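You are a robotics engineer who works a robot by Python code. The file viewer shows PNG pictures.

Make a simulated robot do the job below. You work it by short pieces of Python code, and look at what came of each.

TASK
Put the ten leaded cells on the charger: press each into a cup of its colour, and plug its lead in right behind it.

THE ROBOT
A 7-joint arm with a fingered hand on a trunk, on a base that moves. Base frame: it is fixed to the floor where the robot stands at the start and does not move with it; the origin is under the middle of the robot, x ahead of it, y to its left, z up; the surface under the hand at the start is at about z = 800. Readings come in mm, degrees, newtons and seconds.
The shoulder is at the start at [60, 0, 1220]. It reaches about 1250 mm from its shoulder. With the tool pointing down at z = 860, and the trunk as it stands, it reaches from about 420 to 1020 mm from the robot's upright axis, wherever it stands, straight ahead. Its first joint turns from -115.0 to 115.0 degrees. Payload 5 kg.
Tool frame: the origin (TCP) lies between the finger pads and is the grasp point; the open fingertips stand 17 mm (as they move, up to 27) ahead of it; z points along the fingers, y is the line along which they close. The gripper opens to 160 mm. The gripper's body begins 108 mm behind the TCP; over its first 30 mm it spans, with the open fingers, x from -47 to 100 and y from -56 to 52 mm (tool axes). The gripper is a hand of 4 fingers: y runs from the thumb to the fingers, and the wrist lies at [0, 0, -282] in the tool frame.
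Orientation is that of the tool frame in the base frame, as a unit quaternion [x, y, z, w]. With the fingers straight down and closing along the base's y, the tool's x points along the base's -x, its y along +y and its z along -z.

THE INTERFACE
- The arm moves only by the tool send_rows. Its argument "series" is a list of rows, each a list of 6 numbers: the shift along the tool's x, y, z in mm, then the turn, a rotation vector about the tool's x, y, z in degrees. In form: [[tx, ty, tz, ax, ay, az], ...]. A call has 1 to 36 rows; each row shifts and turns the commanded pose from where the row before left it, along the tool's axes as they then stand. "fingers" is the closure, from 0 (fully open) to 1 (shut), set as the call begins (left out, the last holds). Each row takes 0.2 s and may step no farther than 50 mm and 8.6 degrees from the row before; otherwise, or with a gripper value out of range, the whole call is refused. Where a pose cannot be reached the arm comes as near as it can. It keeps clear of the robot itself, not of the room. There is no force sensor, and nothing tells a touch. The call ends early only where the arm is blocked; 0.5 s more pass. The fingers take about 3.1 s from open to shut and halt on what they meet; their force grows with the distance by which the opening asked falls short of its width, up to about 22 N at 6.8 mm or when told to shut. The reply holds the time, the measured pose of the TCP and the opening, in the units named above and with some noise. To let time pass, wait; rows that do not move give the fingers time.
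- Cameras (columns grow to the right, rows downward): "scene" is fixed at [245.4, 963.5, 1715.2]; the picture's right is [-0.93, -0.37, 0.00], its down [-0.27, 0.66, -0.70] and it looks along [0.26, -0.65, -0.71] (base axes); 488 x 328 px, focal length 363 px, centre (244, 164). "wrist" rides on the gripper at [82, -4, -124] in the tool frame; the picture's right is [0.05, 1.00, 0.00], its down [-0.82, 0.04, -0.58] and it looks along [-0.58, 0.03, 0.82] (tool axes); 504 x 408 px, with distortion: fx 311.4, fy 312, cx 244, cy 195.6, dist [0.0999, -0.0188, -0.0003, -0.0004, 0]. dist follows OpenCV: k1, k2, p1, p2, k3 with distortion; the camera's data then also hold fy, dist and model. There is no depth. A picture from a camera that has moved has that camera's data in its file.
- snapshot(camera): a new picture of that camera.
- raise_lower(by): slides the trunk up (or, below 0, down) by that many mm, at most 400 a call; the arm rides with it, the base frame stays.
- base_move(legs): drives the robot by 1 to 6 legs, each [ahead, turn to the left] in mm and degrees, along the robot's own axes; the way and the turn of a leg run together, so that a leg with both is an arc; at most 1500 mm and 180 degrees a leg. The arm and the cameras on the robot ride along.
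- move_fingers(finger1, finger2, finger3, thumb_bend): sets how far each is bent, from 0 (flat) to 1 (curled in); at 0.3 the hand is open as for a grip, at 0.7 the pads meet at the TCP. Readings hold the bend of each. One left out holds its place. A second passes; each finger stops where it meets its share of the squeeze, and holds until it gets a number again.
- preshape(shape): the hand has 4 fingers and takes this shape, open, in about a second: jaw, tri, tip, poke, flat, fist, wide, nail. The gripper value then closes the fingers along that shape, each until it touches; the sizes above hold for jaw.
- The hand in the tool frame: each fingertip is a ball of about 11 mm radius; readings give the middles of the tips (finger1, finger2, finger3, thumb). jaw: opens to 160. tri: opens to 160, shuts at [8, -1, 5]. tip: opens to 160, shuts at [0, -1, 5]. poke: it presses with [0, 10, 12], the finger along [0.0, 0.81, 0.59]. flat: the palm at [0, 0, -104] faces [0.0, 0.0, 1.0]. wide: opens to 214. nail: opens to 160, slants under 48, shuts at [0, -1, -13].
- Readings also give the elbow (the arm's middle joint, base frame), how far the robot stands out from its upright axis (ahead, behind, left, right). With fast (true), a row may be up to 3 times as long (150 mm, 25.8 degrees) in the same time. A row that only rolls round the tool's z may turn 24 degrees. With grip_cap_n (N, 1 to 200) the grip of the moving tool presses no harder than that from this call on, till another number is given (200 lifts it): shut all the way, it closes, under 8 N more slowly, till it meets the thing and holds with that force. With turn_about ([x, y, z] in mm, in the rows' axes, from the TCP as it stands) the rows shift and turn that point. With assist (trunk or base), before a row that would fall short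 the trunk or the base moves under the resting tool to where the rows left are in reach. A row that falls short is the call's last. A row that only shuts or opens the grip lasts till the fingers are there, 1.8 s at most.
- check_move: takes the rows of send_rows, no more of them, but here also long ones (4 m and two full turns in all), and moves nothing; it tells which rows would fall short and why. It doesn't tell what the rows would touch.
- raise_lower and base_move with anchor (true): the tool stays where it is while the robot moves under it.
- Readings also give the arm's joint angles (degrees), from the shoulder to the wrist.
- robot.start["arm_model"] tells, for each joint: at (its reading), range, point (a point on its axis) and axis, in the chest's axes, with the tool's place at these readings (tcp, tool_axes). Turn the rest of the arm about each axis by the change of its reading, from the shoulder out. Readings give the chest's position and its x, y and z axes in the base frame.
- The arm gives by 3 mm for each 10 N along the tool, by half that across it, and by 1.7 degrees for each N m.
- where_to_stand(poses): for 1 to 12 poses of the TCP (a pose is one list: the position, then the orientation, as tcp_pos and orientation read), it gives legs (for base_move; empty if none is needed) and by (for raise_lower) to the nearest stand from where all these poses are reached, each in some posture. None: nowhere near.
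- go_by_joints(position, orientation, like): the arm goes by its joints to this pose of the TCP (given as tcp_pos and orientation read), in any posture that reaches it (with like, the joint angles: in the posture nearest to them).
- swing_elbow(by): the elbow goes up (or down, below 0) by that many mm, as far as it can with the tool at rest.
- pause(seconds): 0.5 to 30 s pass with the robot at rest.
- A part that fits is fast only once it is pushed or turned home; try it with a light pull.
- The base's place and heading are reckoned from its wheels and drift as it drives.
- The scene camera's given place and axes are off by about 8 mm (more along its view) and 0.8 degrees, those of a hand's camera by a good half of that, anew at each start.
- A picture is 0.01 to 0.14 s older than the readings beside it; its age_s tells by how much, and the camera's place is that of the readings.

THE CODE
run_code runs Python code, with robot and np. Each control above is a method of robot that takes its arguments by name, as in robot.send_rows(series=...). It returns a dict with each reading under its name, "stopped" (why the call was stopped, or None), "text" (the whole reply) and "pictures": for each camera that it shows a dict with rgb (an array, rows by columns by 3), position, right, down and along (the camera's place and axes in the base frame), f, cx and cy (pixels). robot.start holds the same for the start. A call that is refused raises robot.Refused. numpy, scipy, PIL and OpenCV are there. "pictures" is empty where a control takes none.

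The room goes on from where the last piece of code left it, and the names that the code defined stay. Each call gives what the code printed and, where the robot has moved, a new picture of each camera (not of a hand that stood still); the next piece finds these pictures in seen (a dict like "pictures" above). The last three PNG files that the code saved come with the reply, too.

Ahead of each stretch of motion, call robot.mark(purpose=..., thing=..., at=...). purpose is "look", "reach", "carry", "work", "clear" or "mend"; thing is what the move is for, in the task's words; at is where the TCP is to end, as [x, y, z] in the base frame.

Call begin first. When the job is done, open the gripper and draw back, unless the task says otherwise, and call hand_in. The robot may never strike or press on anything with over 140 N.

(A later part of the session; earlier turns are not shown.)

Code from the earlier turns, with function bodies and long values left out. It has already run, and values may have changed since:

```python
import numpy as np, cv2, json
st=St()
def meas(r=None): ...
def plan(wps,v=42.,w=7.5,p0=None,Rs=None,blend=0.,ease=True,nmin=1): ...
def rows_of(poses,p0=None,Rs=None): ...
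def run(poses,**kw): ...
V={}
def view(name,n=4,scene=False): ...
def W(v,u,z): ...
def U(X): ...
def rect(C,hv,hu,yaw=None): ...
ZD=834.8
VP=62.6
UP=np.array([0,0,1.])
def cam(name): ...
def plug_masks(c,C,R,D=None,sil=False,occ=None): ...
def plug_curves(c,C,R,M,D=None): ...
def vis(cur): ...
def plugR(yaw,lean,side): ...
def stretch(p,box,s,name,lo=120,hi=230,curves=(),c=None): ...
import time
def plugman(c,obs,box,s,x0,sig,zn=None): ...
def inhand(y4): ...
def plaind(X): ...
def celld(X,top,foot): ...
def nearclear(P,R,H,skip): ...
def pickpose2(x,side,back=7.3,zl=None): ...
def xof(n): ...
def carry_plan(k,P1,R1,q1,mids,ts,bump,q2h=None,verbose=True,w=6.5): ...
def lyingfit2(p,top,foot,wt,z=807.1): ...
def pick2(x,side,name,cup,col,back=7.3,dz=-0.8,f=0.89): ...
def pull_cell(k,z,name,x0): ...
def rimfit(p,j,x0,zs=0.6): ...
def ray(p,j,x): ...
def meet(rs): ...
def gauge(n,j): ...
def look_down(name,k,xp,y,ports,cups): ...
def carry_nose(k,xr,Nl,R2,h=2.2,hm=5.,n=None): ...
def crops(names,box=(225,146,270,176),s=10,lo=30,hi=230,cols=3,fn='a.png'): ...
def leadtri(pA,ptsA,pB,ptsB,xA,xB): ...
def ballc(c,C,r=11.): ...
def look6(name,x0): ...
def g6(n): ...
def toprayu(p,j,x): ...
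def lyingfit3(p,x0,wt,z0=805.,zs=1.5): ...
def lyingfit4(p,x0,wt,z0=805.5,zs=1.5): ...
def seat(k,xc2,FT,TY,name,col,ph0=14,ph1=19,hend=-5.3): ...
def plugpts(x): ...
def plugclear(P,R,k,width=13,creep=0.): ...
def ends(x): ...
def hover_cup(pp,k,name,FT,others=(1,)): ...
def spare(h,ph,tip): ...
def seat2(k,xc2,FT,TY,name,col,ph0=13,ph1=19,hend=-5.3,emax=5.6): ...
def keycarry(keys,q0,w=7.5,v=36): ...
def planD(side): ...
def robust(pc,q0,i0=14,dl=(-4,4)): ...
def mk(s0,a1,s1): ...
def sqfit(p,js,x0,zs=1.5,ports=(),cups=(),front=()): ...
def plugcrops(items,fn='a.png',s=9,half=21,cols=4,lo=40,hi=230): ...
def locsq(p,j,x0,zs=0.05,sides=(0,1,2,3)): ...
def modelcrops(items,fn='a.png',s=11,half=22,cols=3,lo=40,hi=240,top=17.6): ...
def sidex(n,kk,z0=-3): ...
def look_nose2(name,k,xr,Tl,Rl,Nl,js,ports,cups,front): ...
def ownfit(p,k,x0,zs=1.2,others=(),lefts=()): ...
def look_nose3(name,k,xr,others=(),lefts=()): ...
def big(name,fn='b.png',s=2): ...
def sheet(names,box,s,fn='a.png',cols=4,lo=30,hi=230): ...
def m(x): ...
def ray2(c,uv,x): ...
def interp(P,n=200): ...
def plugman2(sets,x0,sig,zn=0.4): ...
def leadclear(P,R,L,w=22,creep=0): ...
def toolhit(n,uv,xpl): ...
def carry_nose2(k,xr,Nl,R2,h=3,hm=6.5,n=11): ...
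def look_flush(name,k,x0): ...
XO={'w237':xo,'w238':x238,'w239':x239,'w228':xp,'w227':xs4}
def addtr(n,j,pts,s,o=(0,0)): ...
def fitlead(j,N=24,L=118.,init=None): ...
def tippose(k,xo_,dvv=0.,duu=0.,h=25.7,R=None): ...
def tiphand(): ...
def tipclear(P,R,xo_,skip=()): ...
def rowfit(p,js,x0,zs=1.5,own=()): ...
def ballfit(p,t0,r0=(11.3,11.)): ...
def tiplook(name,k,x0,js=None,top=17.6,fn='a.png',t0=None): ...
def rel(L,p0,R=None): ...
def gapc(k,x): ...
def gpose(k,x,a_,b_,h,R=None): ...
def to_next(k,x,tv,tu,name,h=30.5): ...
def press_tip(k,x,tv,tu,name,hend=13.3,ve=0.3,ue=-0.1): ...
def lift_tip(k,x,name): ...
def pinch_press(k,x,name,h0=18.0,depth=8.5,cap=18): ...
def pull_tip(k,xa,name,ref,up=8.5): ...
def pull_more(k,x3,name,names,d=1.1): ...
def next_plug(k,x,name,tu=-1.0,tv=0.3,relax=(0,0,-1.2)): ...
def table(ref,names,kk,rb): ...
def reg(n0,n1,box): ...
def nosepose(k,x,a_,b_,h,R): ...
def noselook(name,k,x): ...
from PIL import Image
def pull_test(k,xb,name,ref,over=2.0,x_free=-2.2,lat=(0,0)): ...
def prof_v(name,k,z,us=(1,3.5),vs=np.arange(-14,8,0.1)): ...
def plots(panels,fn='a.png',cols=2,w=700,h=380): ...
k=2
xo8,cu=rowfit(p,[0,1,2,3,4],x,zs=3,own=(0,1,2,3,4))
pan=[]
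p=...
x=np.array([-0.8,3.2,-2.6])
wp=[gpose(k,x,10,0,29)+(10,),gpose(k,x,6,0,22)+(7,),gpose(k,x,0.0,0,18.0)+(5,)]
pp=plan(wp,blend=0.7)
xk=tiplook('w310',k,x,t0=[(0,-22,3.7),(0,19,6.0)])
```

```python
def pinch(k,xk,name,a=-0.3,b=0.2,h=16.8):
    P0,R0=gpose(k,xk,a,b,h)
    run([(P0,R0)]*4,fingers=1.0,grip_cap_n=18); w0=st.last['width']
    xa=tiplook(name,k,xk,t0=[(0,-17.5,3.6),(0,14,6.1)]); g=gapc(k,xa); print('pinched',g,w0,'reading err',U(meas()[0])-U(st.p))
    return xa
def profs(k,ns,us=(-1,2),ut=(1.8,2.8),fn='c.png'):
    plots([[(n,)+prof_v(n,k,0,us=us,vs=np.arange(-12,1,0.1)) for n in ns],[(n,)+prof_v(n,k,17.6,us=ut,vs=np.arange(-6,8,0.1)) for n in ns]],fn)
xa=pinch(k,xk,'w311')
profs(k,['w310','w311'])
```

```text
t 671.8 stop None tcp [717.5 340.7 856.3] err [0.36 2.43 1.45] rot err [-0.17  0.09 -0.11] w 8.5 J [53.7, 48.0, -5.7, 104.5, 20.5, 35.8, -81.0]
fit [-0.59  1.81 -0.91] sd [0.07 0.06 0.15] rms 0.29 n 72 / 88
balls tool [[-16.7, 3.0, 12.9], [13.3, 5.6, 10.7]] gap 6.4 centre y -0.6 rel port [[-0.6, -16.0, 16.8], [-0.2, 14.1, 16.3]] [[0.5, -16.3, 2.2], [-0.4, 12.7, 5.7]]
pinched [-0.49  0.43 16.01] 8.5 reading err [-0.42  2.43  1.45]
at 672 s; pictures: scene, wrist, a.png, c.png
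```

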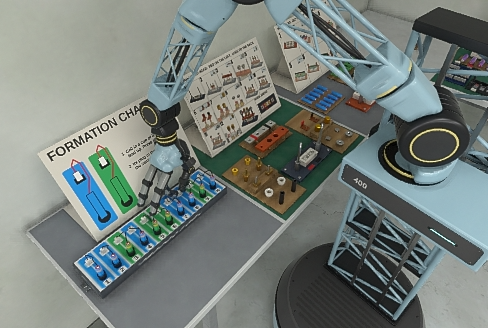

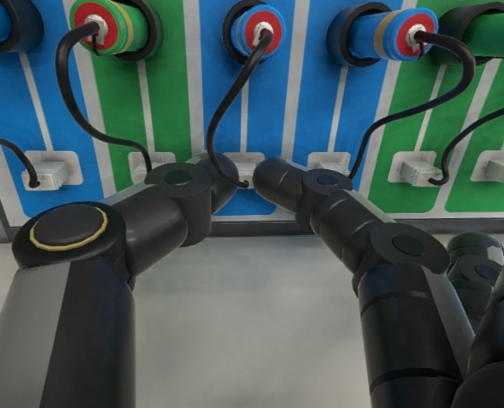

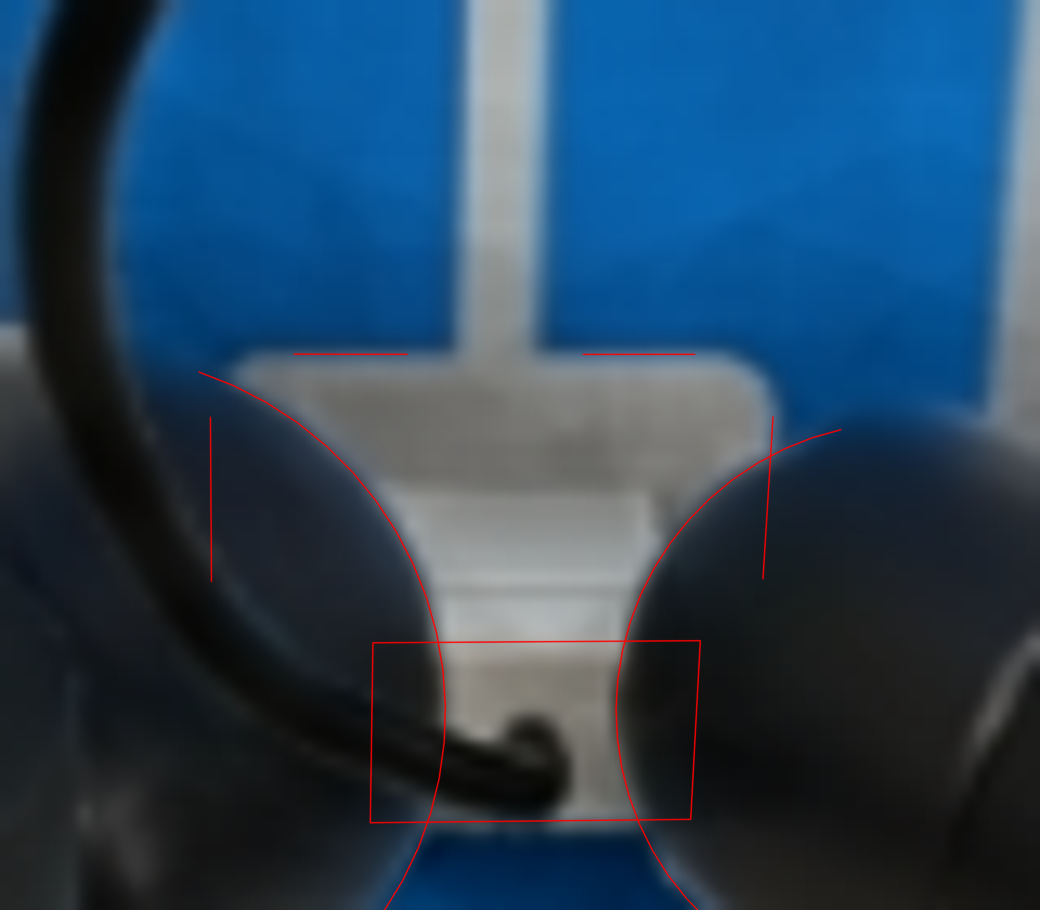

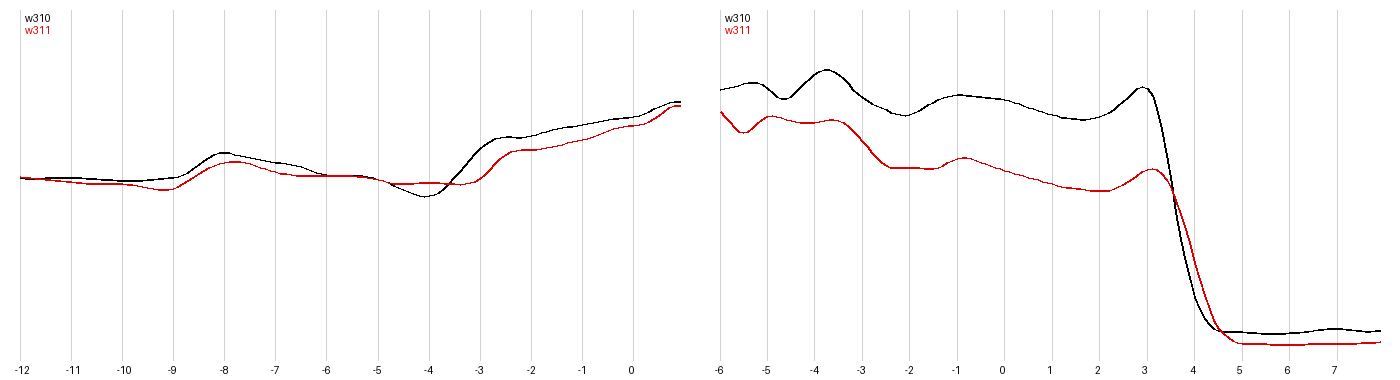

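```python
robot.mark(purpose='work',thing='light pull on the plug in port 8',at=[float(v) for v in st.p+UP*1.1])
x4=pull_more(k,xa,'w312',['w310','w311'],d=1.1); print(U(meas()[0])-U(st.p))
profs(k,['w310','w311','w312'])
```

```text
t 673.0 stop None tcp [716.1 340.8 856.2] err [-1.04  2.53  0.25] rot err [-0.17  0.09 -0.11] w 8.6 J [53.8, 48.0, -5.6, 104.5, 20.4, 35.9, -81.1]
fit [-1.17  2.01 -0.49] sd [0.07 0.06 0.15] rms 0.29 n 73 / 88
balls tool [[-16.6, 3.1, 12.8], [13.4, 5.6, 10.8]] gap 6.4 centre y -0.6 rel port [[-0.1, -16.1, 17.4], [0.4, 14.1, 17.0]] [[0.5, -16.3, 2.2], [-0.4, 12.7, 5.7]]
asked 1.1 rose by picture 0.68, by readings -0.10 [ 0.08  0.24 16.69] 8.6
[-1.78  2.09  0.25]
at 673 s; pictures: scene, wrist, a.png, b.png, c.png
```

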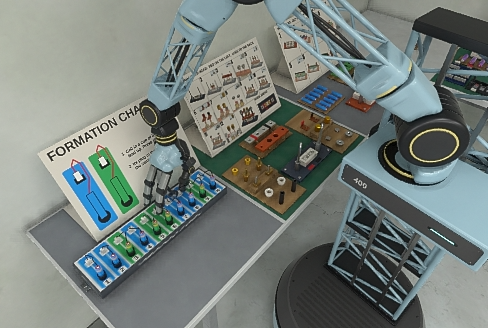

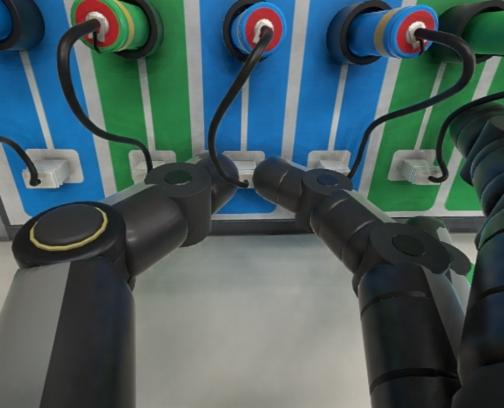

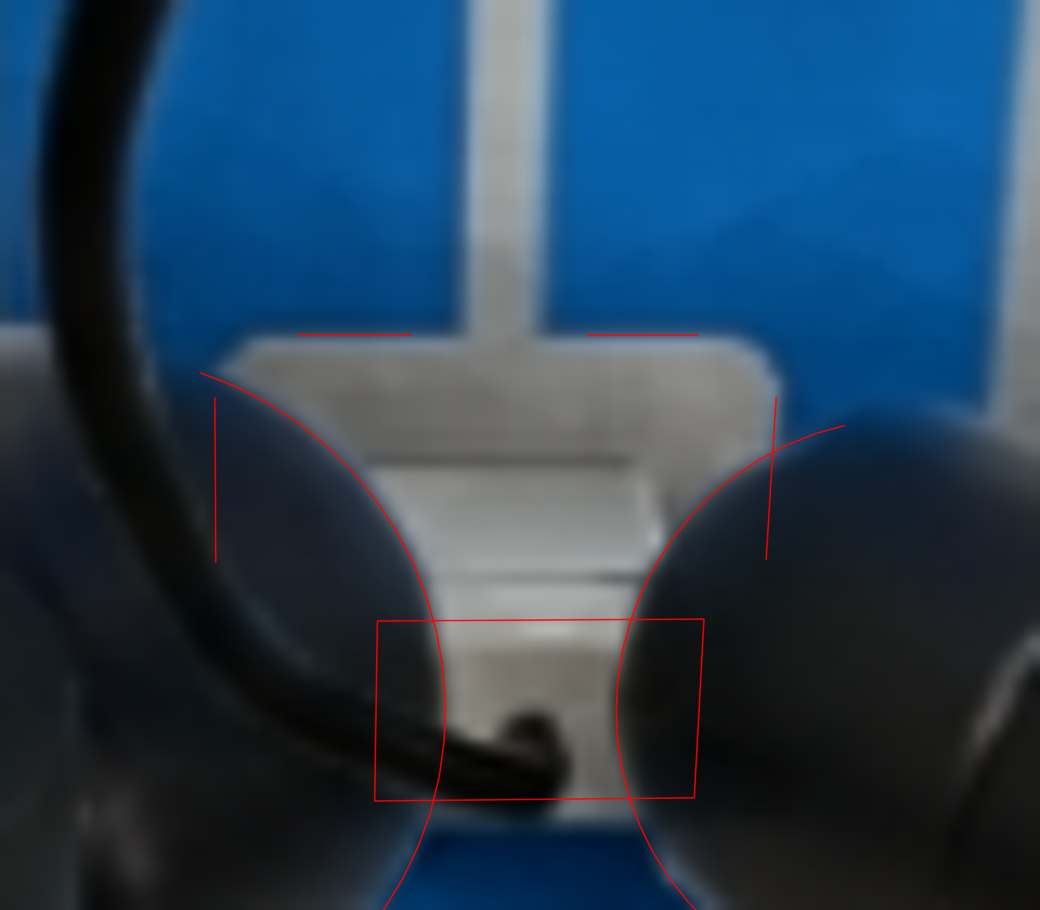

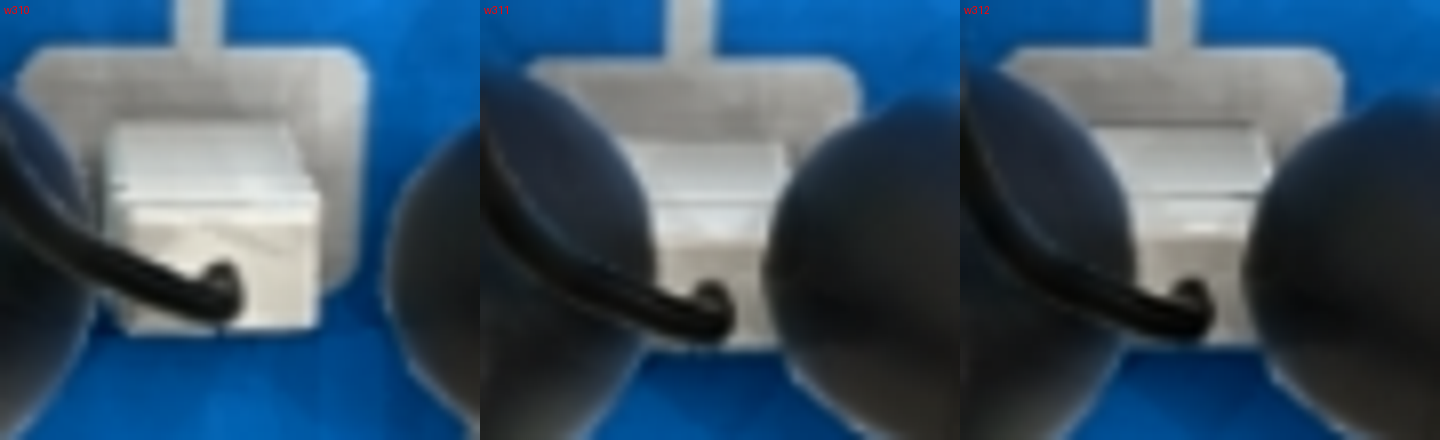

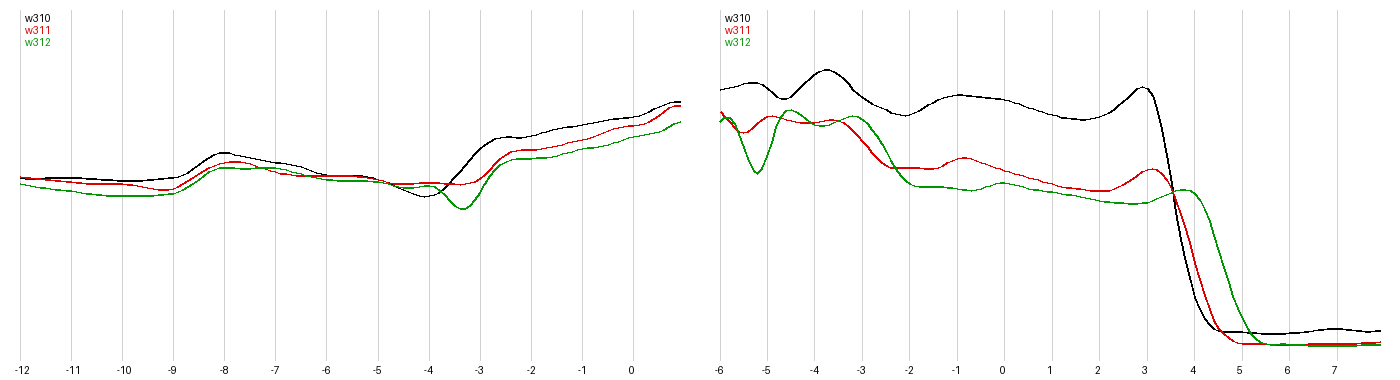

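```python
g0=gapc(k,x4)
run(rel([(-0.6,0,0.7)],st.p.copy())); time.sleep(0.3)
x5=tiplook('w313',k,x4,t0=[(0,-17.3,3.6),(0,14,6.2)]); print(gapc(k,x5),gapc(k,x5)-g0,U(meas()[0])-U(st.p),st.last['width'])
sheet(['w311','w312','w313'],(217,145,277,200),8,fn='b.png',cols=3,lo=20,hi=200)
profs(k,['w310','w311','w312','w313'])
```

```text
t 673.6 stop None tcp [715.7 340.8 856.5] err [-0.87  2.35 -0.15] rot err [-0.17  0.09 -0.11] w 8.6 J [53.8, 47.9, -5.6, 104.6, 20.4, 35.8, -81.1]
fit [-1.36  2.11 -0.  ] sd [0.07 0.06 0.15] rms 0.24 n 72 / 88
balls tool [[-16.7, 3.1, 12.9], [13.3, 5.7, 10.8]] gap 6.4 centre y -0.63 rel port [[-0.5, -16.3, 17.7], [-0.0, 13.9, 17.2]] [[0.5, -16.3, 2.2], [-0.4, 12.7, 5.7]]
[-0.33  0.14 16.9 ] [-0.41 -0.1   0.22] [-1.56  1.96 -0.15] 8.6
at 674 s; pictures: scene, wrist, a.png, b.png, c.png
```

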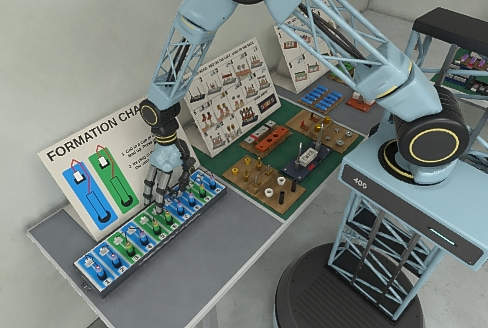

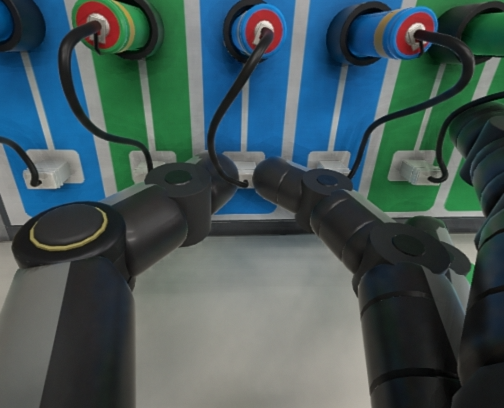

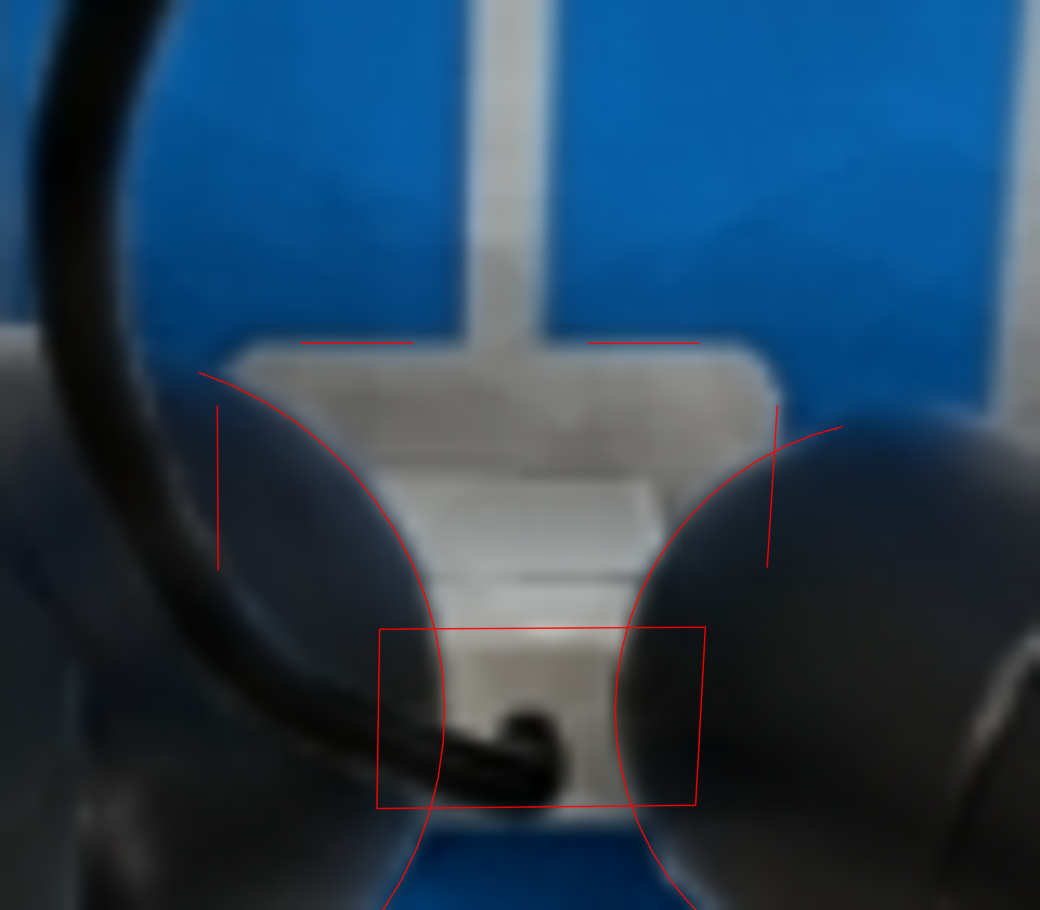

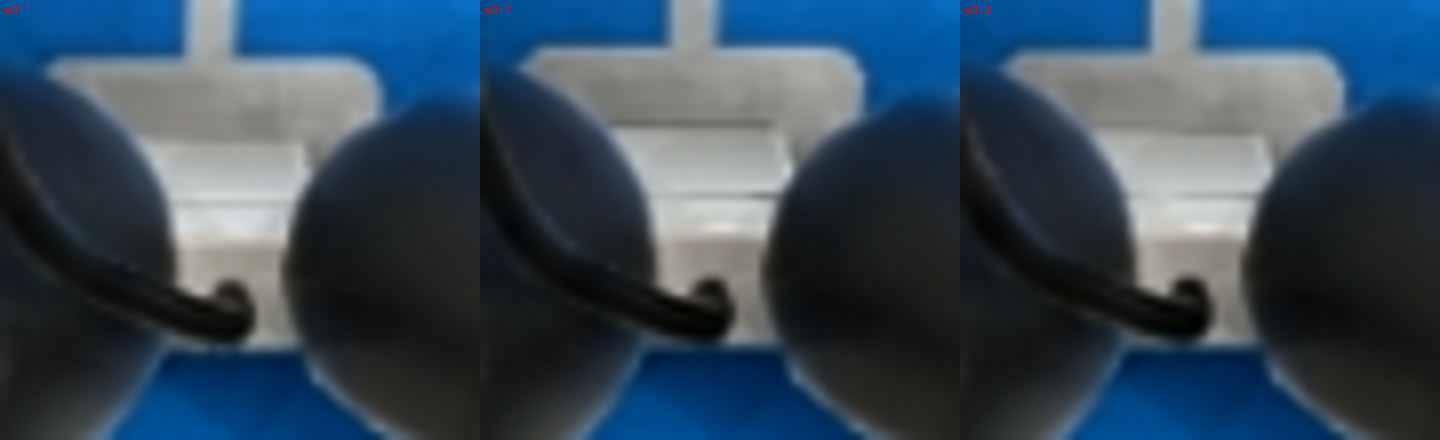

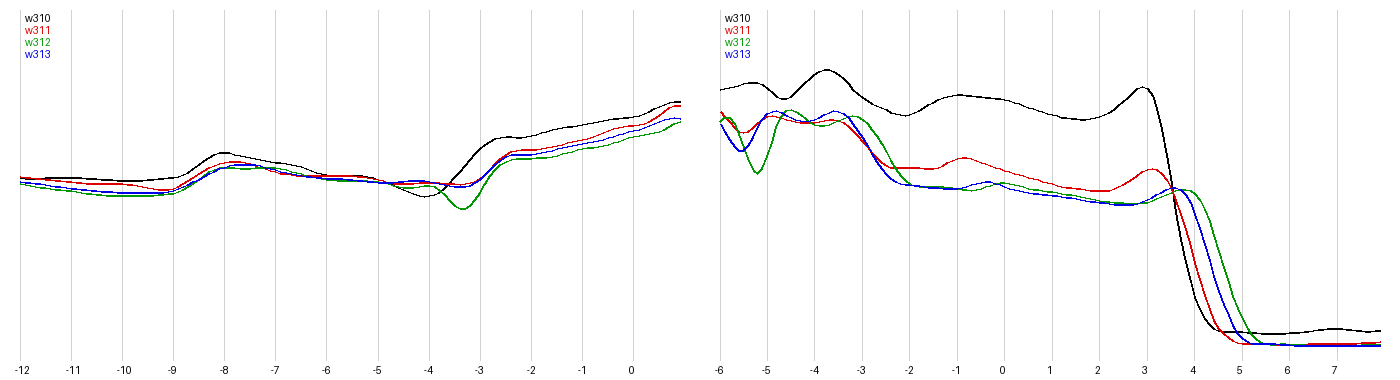

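```python
robot.mark(purpose='clear',thing='plug in port 8',at=[float(v) for v in st.p])
run(rel([(0,0,0.0)]*4,st.p.copy()),fingers=0.895); time.sleep(0.3)
x6=tiplook('w314',k,np.array([-1.0,2.1,-2.2]),t0=[(0,-22,3.7),(0,18.5,6.0)]); print(gapc(k,x6),st.last['width'])
profs(k,['w256','w310','w313','w314'])
```

```text
t 674.9 stop None tcp [717.7 339.9 859.6] err [1.13 1.45 2.95] rot err [-0.17  0.09 -0.11] w 16.5 J [53.7, 47.8, -5.7, 104.5, 20.4, 36.0, -81.0]
fit [-1.49  2.13 -1.84] sd [0.07 0.05 0.15] rms 0.29 n 80 / 88
balls tool [[-21.9, 3.3, 12.7], [17.5, 6.6, 9.7]] gap 17.0 centre y -0.76 rel port [[-0.5, -21.5, 19.0], [0.1, 18.1, 18.4]] [[-0.5, -21.9, 4.1], [0.1, 18.8, 6.6]]
[-0.2   0.12 18.74] 16.5
at 675 s; pictures: scene, wrist, a.png, c.png
```

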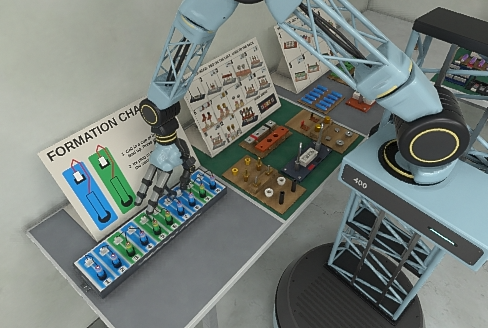

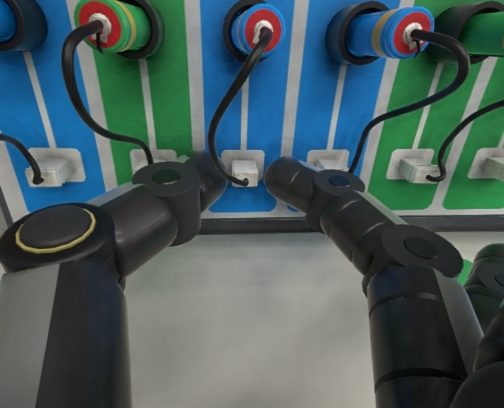

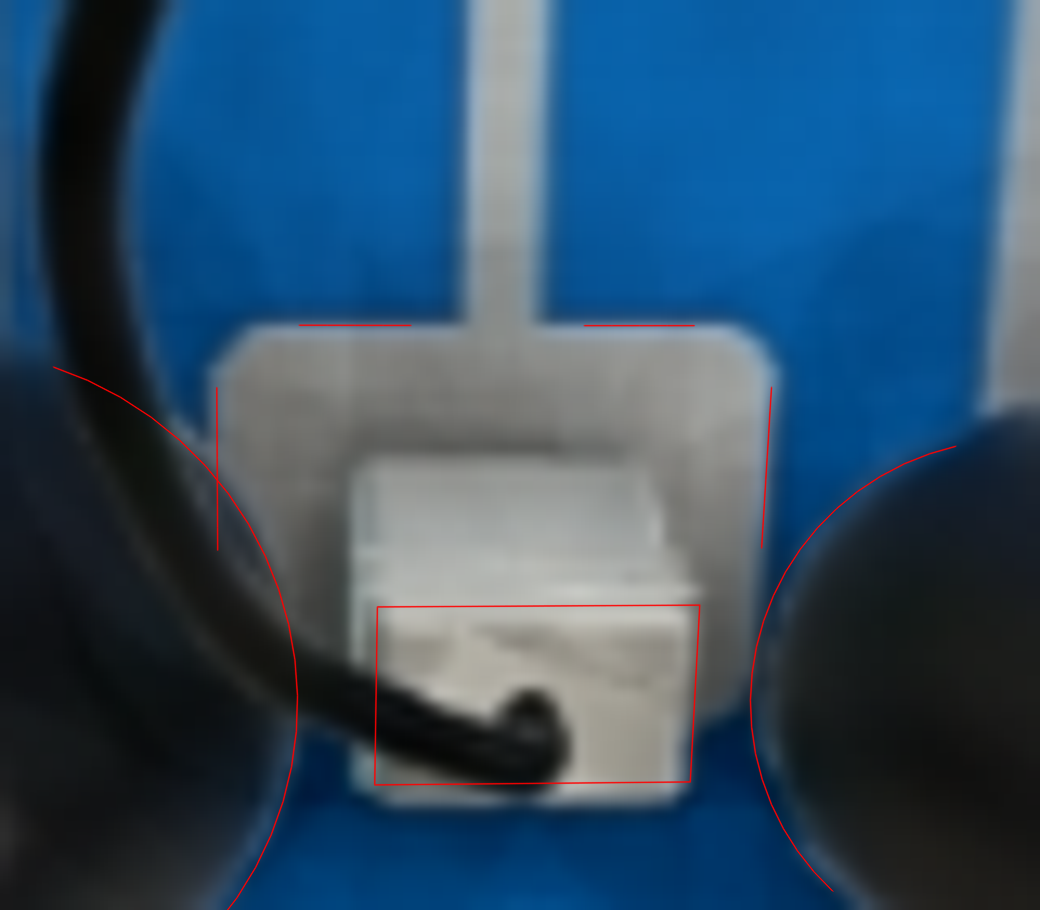

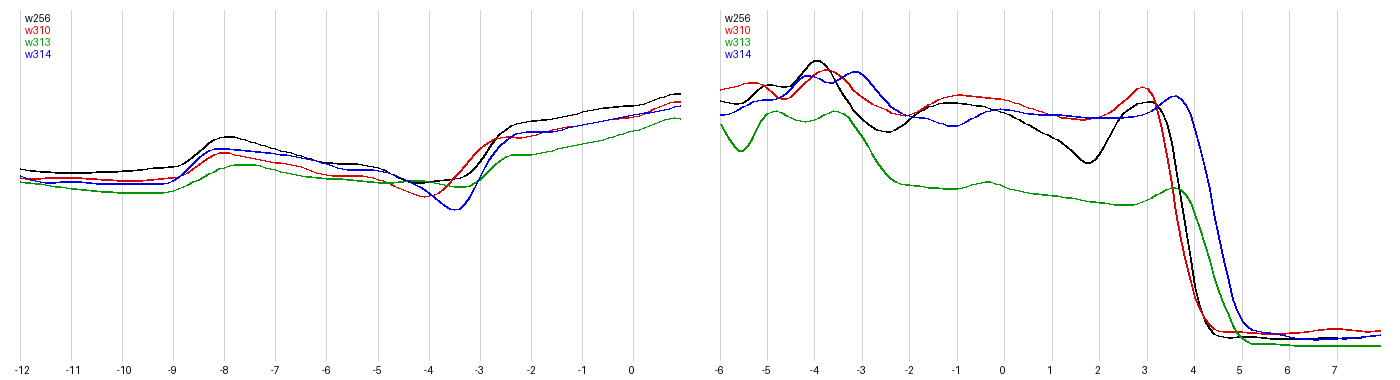

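```python
xk=x6
robot.mark(purpose='work',thing='light pull on the plug in port 8',at=[float(v) for v in gpose(k,xk,-0.4,0.3,19.6)[0]])
xa=pinch(k,xk,'w315',a=-0.4,b=0.3,h=17.0); g0=gapc(k,xa)
assert 3<st.last['width']<11.5
up=1.2-xa[2]
run(rel([(0,0,up*.5),(0,0,up)],st.p.copy())); time.sleep(0.3)
x5=tiplook('w316',k,xa,t0=[(0,-17.3,3.6),(0,14,6.2)]); print('asked',up,gapc(k,x5),gapc(k,x5)-g0,U(meas()[0])-U(st.p),st.last['width'])
sheet(['w314','w315','w316'],(217,145,277,200),8,fn='b.png',cols=3,lo=20,hi=200)
profs(k,['w310','w314','w315','w316'])
```

```text
t 676.2 stop None tcp [717.4 340.7 856.2] err [0.96 2.01 1.28] rot err [-0.17  0.09 -0.11] w 8.1 J [53.7, 48.0, -5.6, 104.5, 20.4, 35.8, -80.9]
fit [-1.17  1.39 -1.59] sd [0.07 0.06 0.15] rms 0.25 n 70 / 88
balls tool [[-17.2, 3.1, 12.8], [12.7, 5.8, 10.7]] gap 6.3 centre y -1.24 rel port [[-0.9, -15.9, 17.5], [-0.5, 14.1, 16.9]] [[0.7, -17.0, 2.3], [0.2, 11.8, 5.5]]
pinched [-0.72  1.04 16.76] 8.1 reading err [0.29 2.21 1.28]
t 677.1 stop None tcp [717.5 341.8 858. ] err [1.06 3.11 0.29] rot err [-0.17  0.09 -0.11] w 7.9 J [53.7, 47.8, -5.6, 104.7, 20.4, 35.8, -80.9]
fit [-0.94  1.62 -0.18] sd [0.07 0.06 0.15] rms 0.24 n 69 / 88
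balls tool [[-17.3, 3.1, 12.9], [12.6, 5.9, 10.7]] gap 6.4 centre y -1.29 rel port [[-1.1, -16.2, 18.8], [-0.7, 13.9, 18.2]] [[-0.1, -17.2, 3.3], [0.2, 11.8, 5.5]]
asked 2.794413477545559 [-0.94  0.81 18.14] [-0.23 -0.23  1.38] [0.04 3.29 0.29] 7.9
at 677 s; pictures: scene, wrist, a.png, b.png, c.png
```

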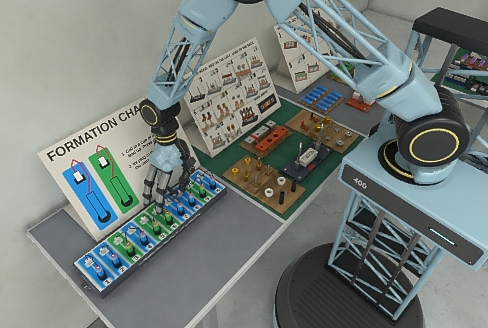

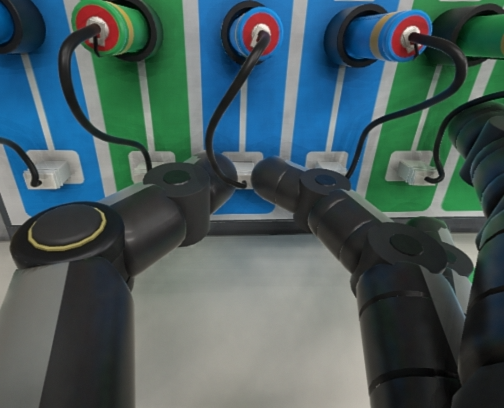

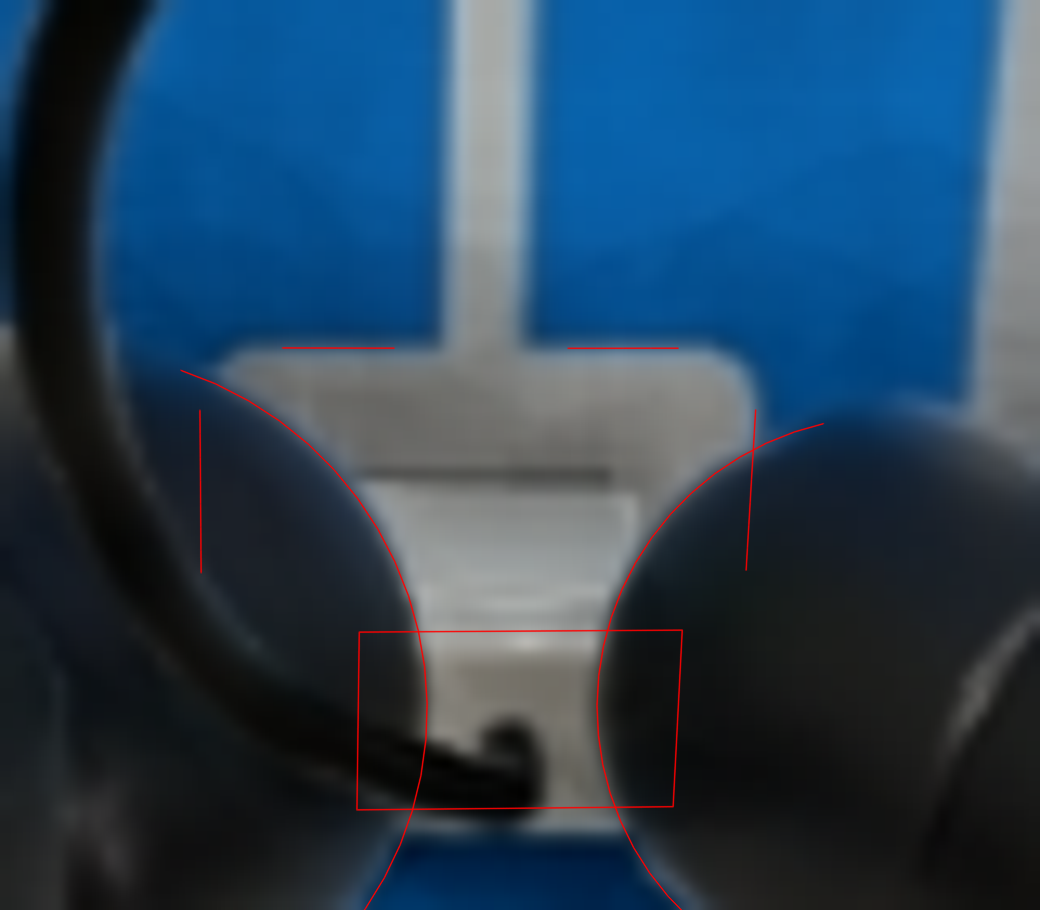

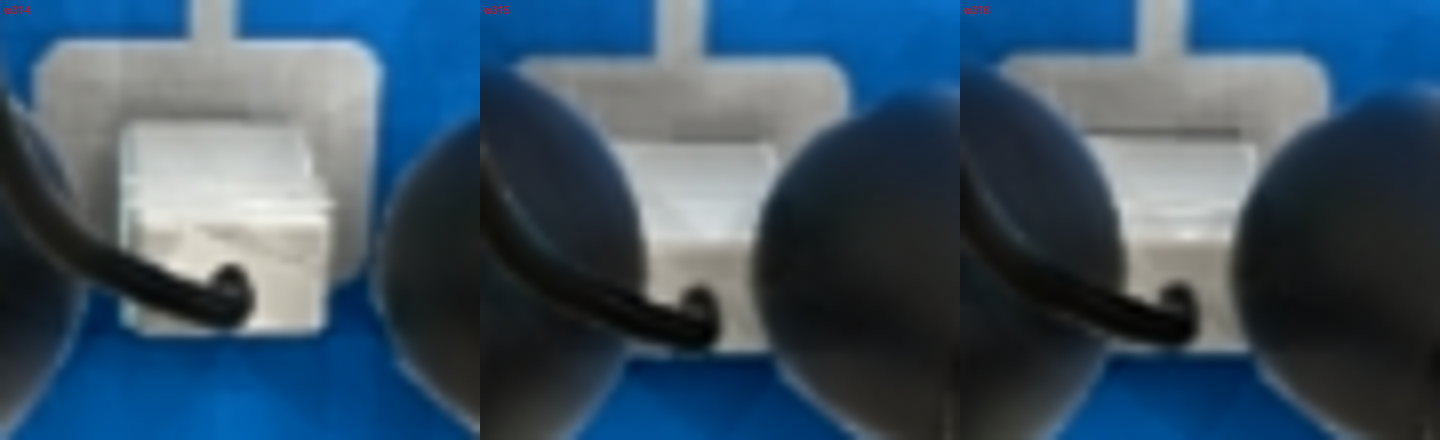

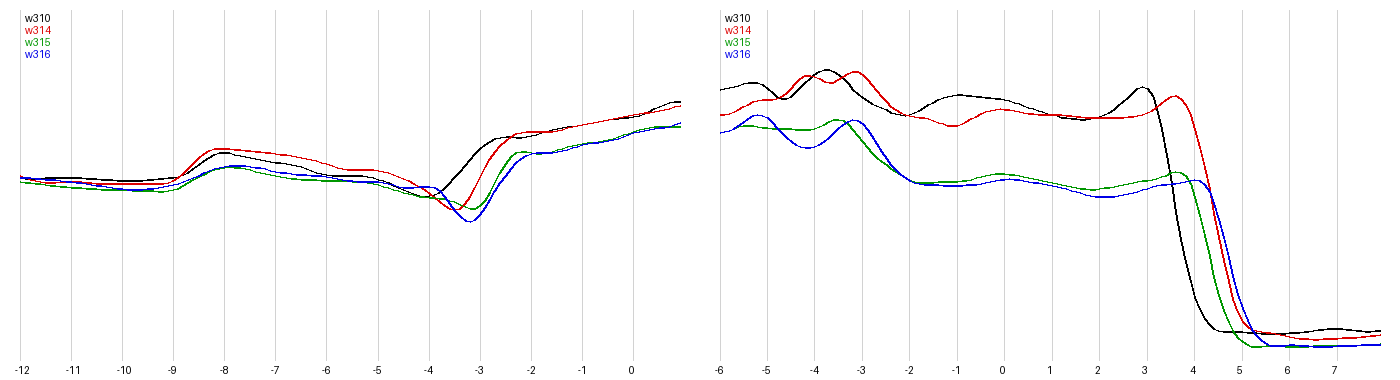

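```python
p1=st.p.copy()
robot.mark(purpose='mend',thing='lift the freed plug clear of port 8',at=[float(v) for v in p1+UP*5.8])
run(rel([(0.1,0,2.8),(0.2,0,5.8)],p1)); time.sleep(0.3)
x7=tiplook('w317',k,x5+[0,0,-1.5],top=26.6,t0=[(0,-17,3.3),(0,12.7,6.0)]); print(gapc(k,x7),st.last['width'])
stretch(V['w317'],(215,135,275,195),16,'b.png',20,200)
```

```text
t 678.4 stop None tcp [716.6 340.2 864.3] err [-0.03  1.57  0.79] rot err [-0.17  0.09 -0.11] w 7.9 J [53.7, 47.2, -5.8, 104.7, 20.2, 36.4, -80.8]
fit [-1.12  2.58 -0.97] sd [0.07 0.05 0.16] rms 0.28 n 79 / 88
balls tool [[-17.3, 3.2, 12.9], [12.7, 5.8, 10.8]] gap 6.3 centre y -1.25 rel port [[-0.8, -17.1, 25.4], [-0.3, 12.9, 24.9]] [[-0.5, -18.0, 3.5], [0.2, 11.8, 5.5]]
[-0.57 -0.15 24.73] 7.9
at 678 s; pictures: scene, wrist, a.png, b.png
```

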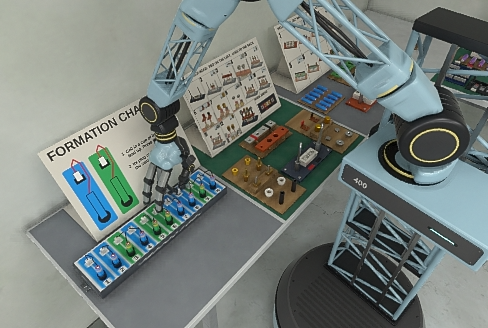

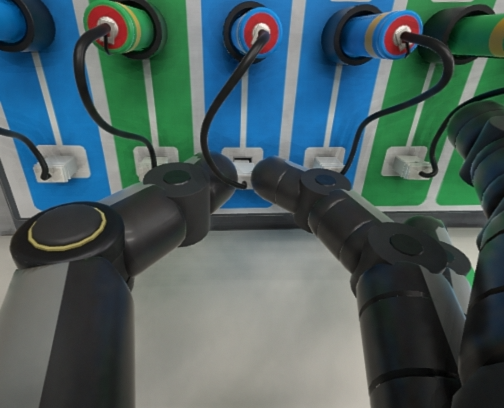

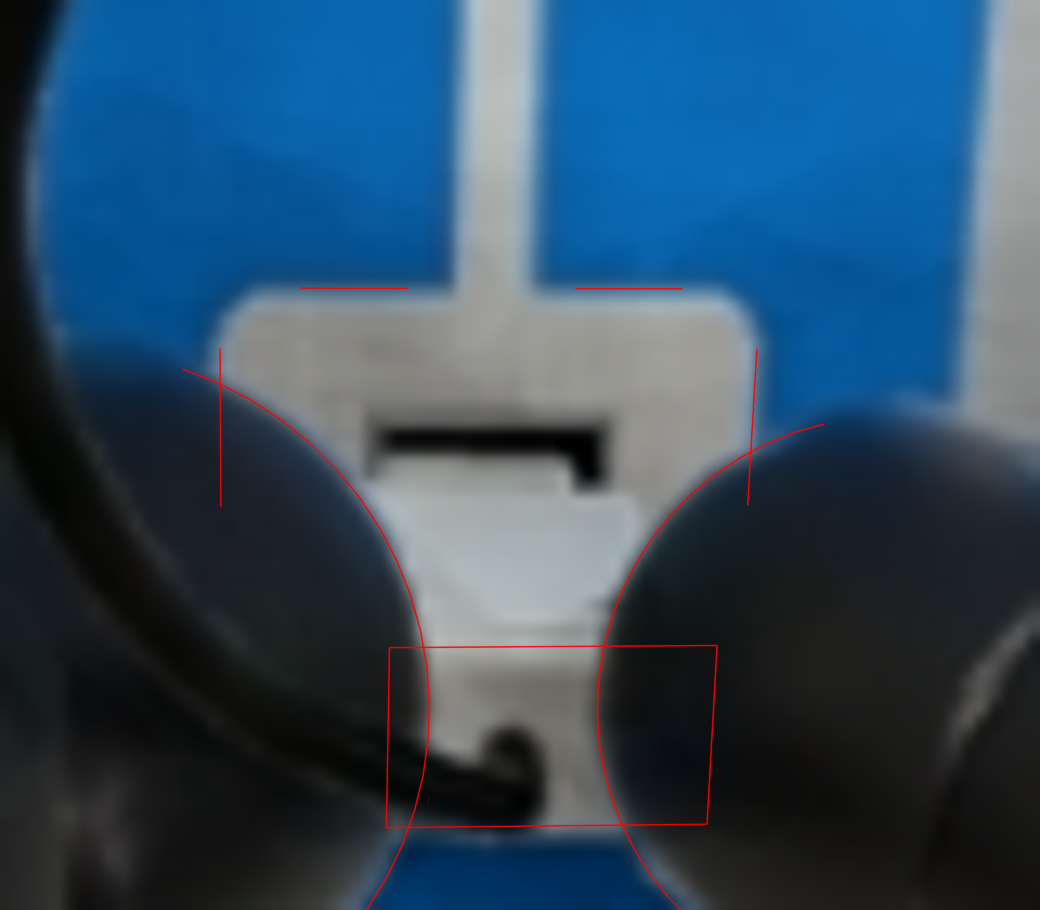

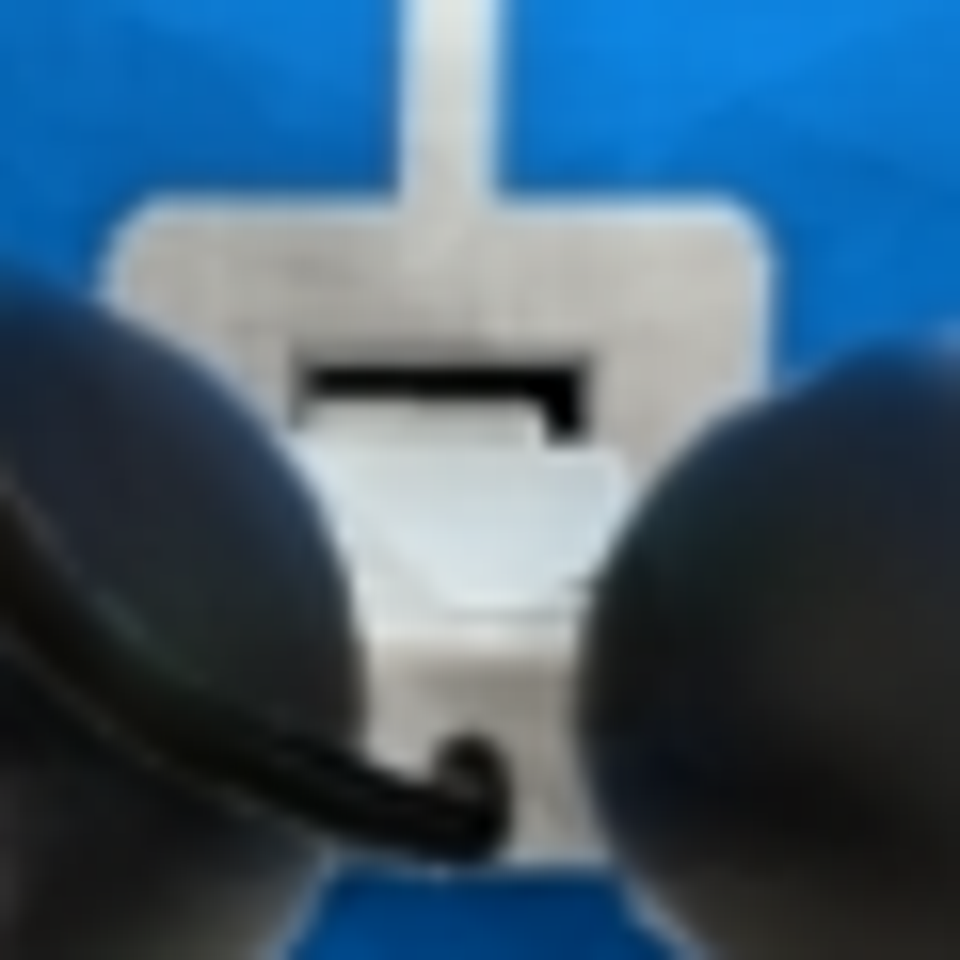

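```python
c=cam(V['w317'])
y6=plugman(c,{'noseR':(540,402),'noseL':(305,402),'shR':(618,448),'tf':(None,655),'tb':(None,870),'lead':(468,765)},(215,135),16,np.r_[x7+[VP+0.7,46*k-1.2,ZD+25.8],0,0,0],[2,2,.7,3,8,6])
print(y6[:3]-x7-[VP,46*k,ZD])
Nl,Tl,Rl=inhand(y6); print(Nl,Tl)
Cq,Rq=W(*y6[:3]),plugR(*y6[3:])
stretch(V['w317'],(215,135,275,195),16,'a.png',20,200,curves=vis(plug_curves(c,Cq,Rq,plug_masks(c,Cq,Rq)))+[rect(W(*(x7+[VP,46*k,ZD])),3.3,4.85)],c=c)
print('nose rel port',U(st.p+st.R@Nl)-x7-[VP,46*k,ZD])
```

```text
[ 62.4   93.4  859.61  -0.3    0.96  -0.98] [-0.1  0.3  0.1 -0.1  0.  -0.3 -0.1  0.3 -0.  -0.1  0.1  0.  -0.  -0.1  0.1 -0.2]
[ 0.92 -1.18 25.78]
[-4.63 -2.55 27.1 ] [-1.32 -1.31  3.66]
nose rel port [ 0.53 -0.77  2.09]
at 678 s; pictures: a.png
```

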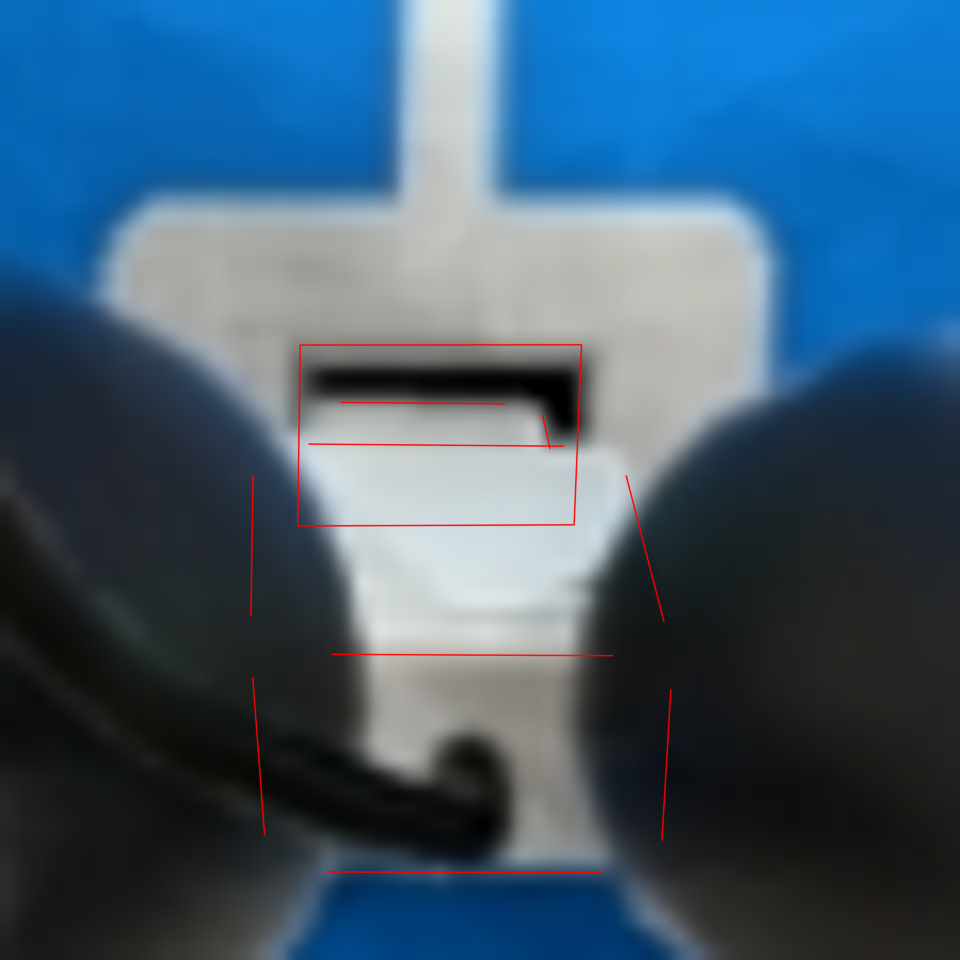

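```python
p1=st.p.copy()
robot.mark(purpose='mend',thing='put the plug into port 8 afresh',at=[float(v) for v in p1-UP*6.5])
run(rel([(-0.1,0.4,1.2),(-0.15,0.6,0.6),(-0.15,0.6,-1.4),(-0.15,0.6,-4),(-0.15,0.6,-6.8)],p1)); time.sleep(0.3)
x8=noselook('w318a',k,x7); print(st.last['fingertips'])
```

```text
t 679.7 stop None tcp [717.6 341.4 860.6] err [0.93 2.16 3.89] rot err [-0.17  0.09 -0.11] w 8.6 J [53.8, 47.7, -5.6, 104.5, 20.3, 36.1, -80.8]
fit [-1.57  2.03 -3.45] sd [0.07 0.06 0.16] rms 0.24 n 75 / 88
balls tool [[-17.3, 2.9, 13.0], [12.8, 5.8, 10.8]] gap 6.3 centre y -1.1 rel port [[-0.4, -16.0, 21.3], [-0.0, 14.2, 20.6]] [[-0.3, -16.1, 2.7], [0.2, 11.8, 5.5]]
nose rel port [ 0.83  0.38 -2.24] hand [-0.27  1.   20.4 ] [0.21 2.34 3.89]
[[29.8, 94.3, 4.1], [0.2, 11.8, 5.5], [-30.2, 95.0, 5.0], [-0.3, -16.1, 2.7]]
at 680 s; pictures: scene, wrist, a.png
```

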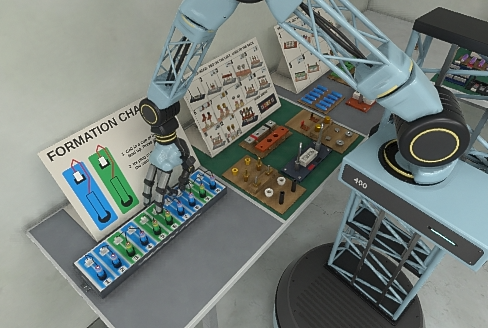

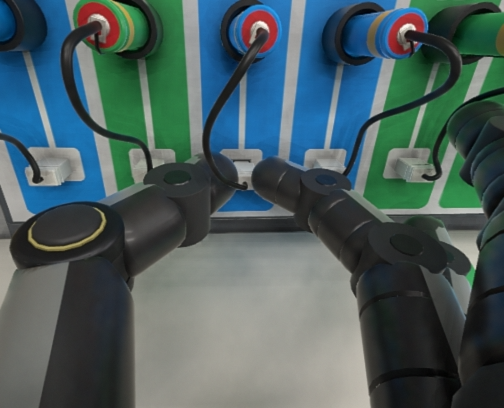

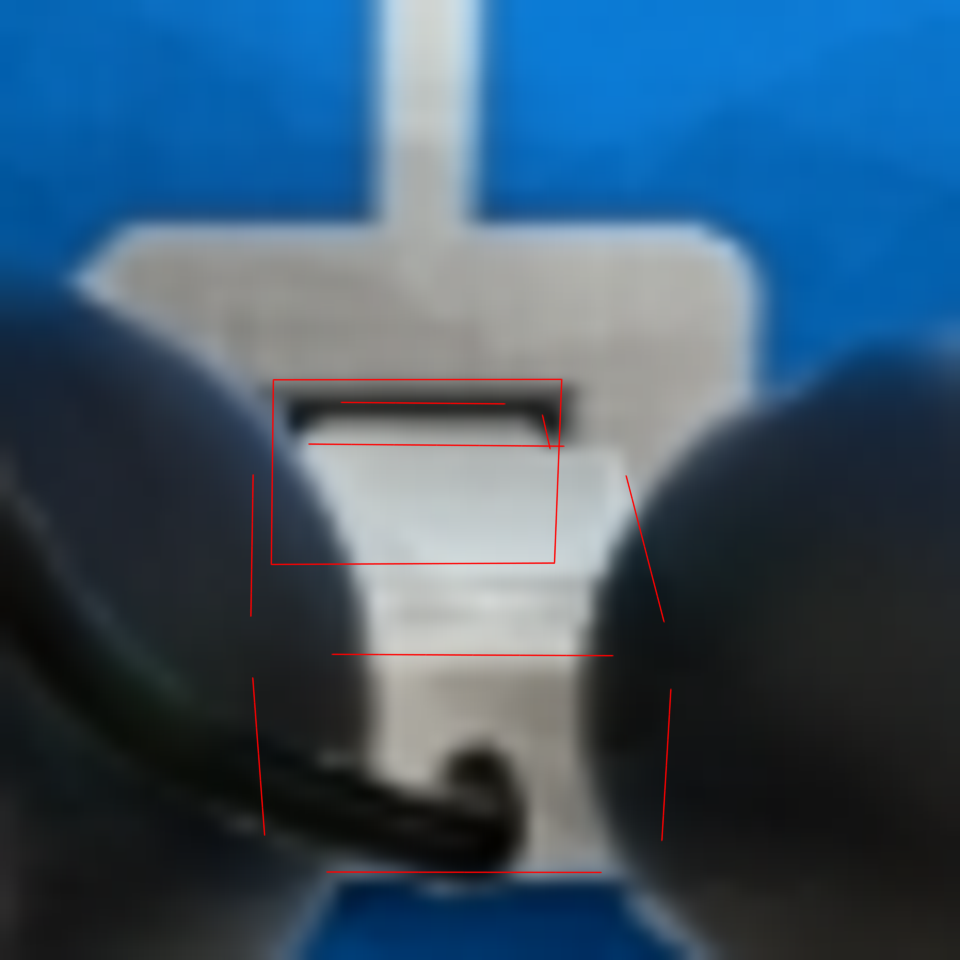

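```python
p1=st.p.copy()
robot.mark(purpose='work',thing='press the plug in port 8 home',at=[float(v) for v in p1-UP*11])
run(rel([(-0.6,-0.1,-3),(-0.9,-0.2,-7),(-0.9,-0.2,-11.3)],p1)); time.sleep(0.3)
xb=tiplook('w318b',k,x8+[0,0,-5],t0=[(0,-16.6,3.0),(0,13,6.0)]); print('pressed',gapc(k,xb),U(meas()[0])-U(st.p),'force %.0f'%((-2.2-xb[2])/.3),st.last['width'])
sheet(['w318a','w318b'],(217,145,277,200),9,fn='b.png',cols=2,lo=20,hi=200)
profs(k,['w310','w257b','w318b'])
```

```text
t 680.7 stop None tcp [716.  341.1 854.1] err [0.25 1.77 8.69] rot err [-0.19 -0.02 -0.12] w 9.4 J [53.9, 48.3, -5.4, 104.5, 20.3, 35.4, -80.9]
fit [-1.54  2.52 -8.2 ] sd [0.07 0.06 0.14] rms 0.27 n 70 / 88
balls tool [[-16.0, 2.1, 12.8], [13.9, 5.9, 11.0]] gap 6.2 centre y -0.12 rel port [[-1.2, -15.5, 15.6], [-0.9, 14.7, 13.9]] [[-0.3, -16.1, 2.7], [0.2, 12.9, 6.4]]
pressed [-1.19  0.31 13.86] [-0.31  1.76  8.69] force 20 9.4
at 681 s; pictures: scene, wrist, a.png, b.png, c.png
```

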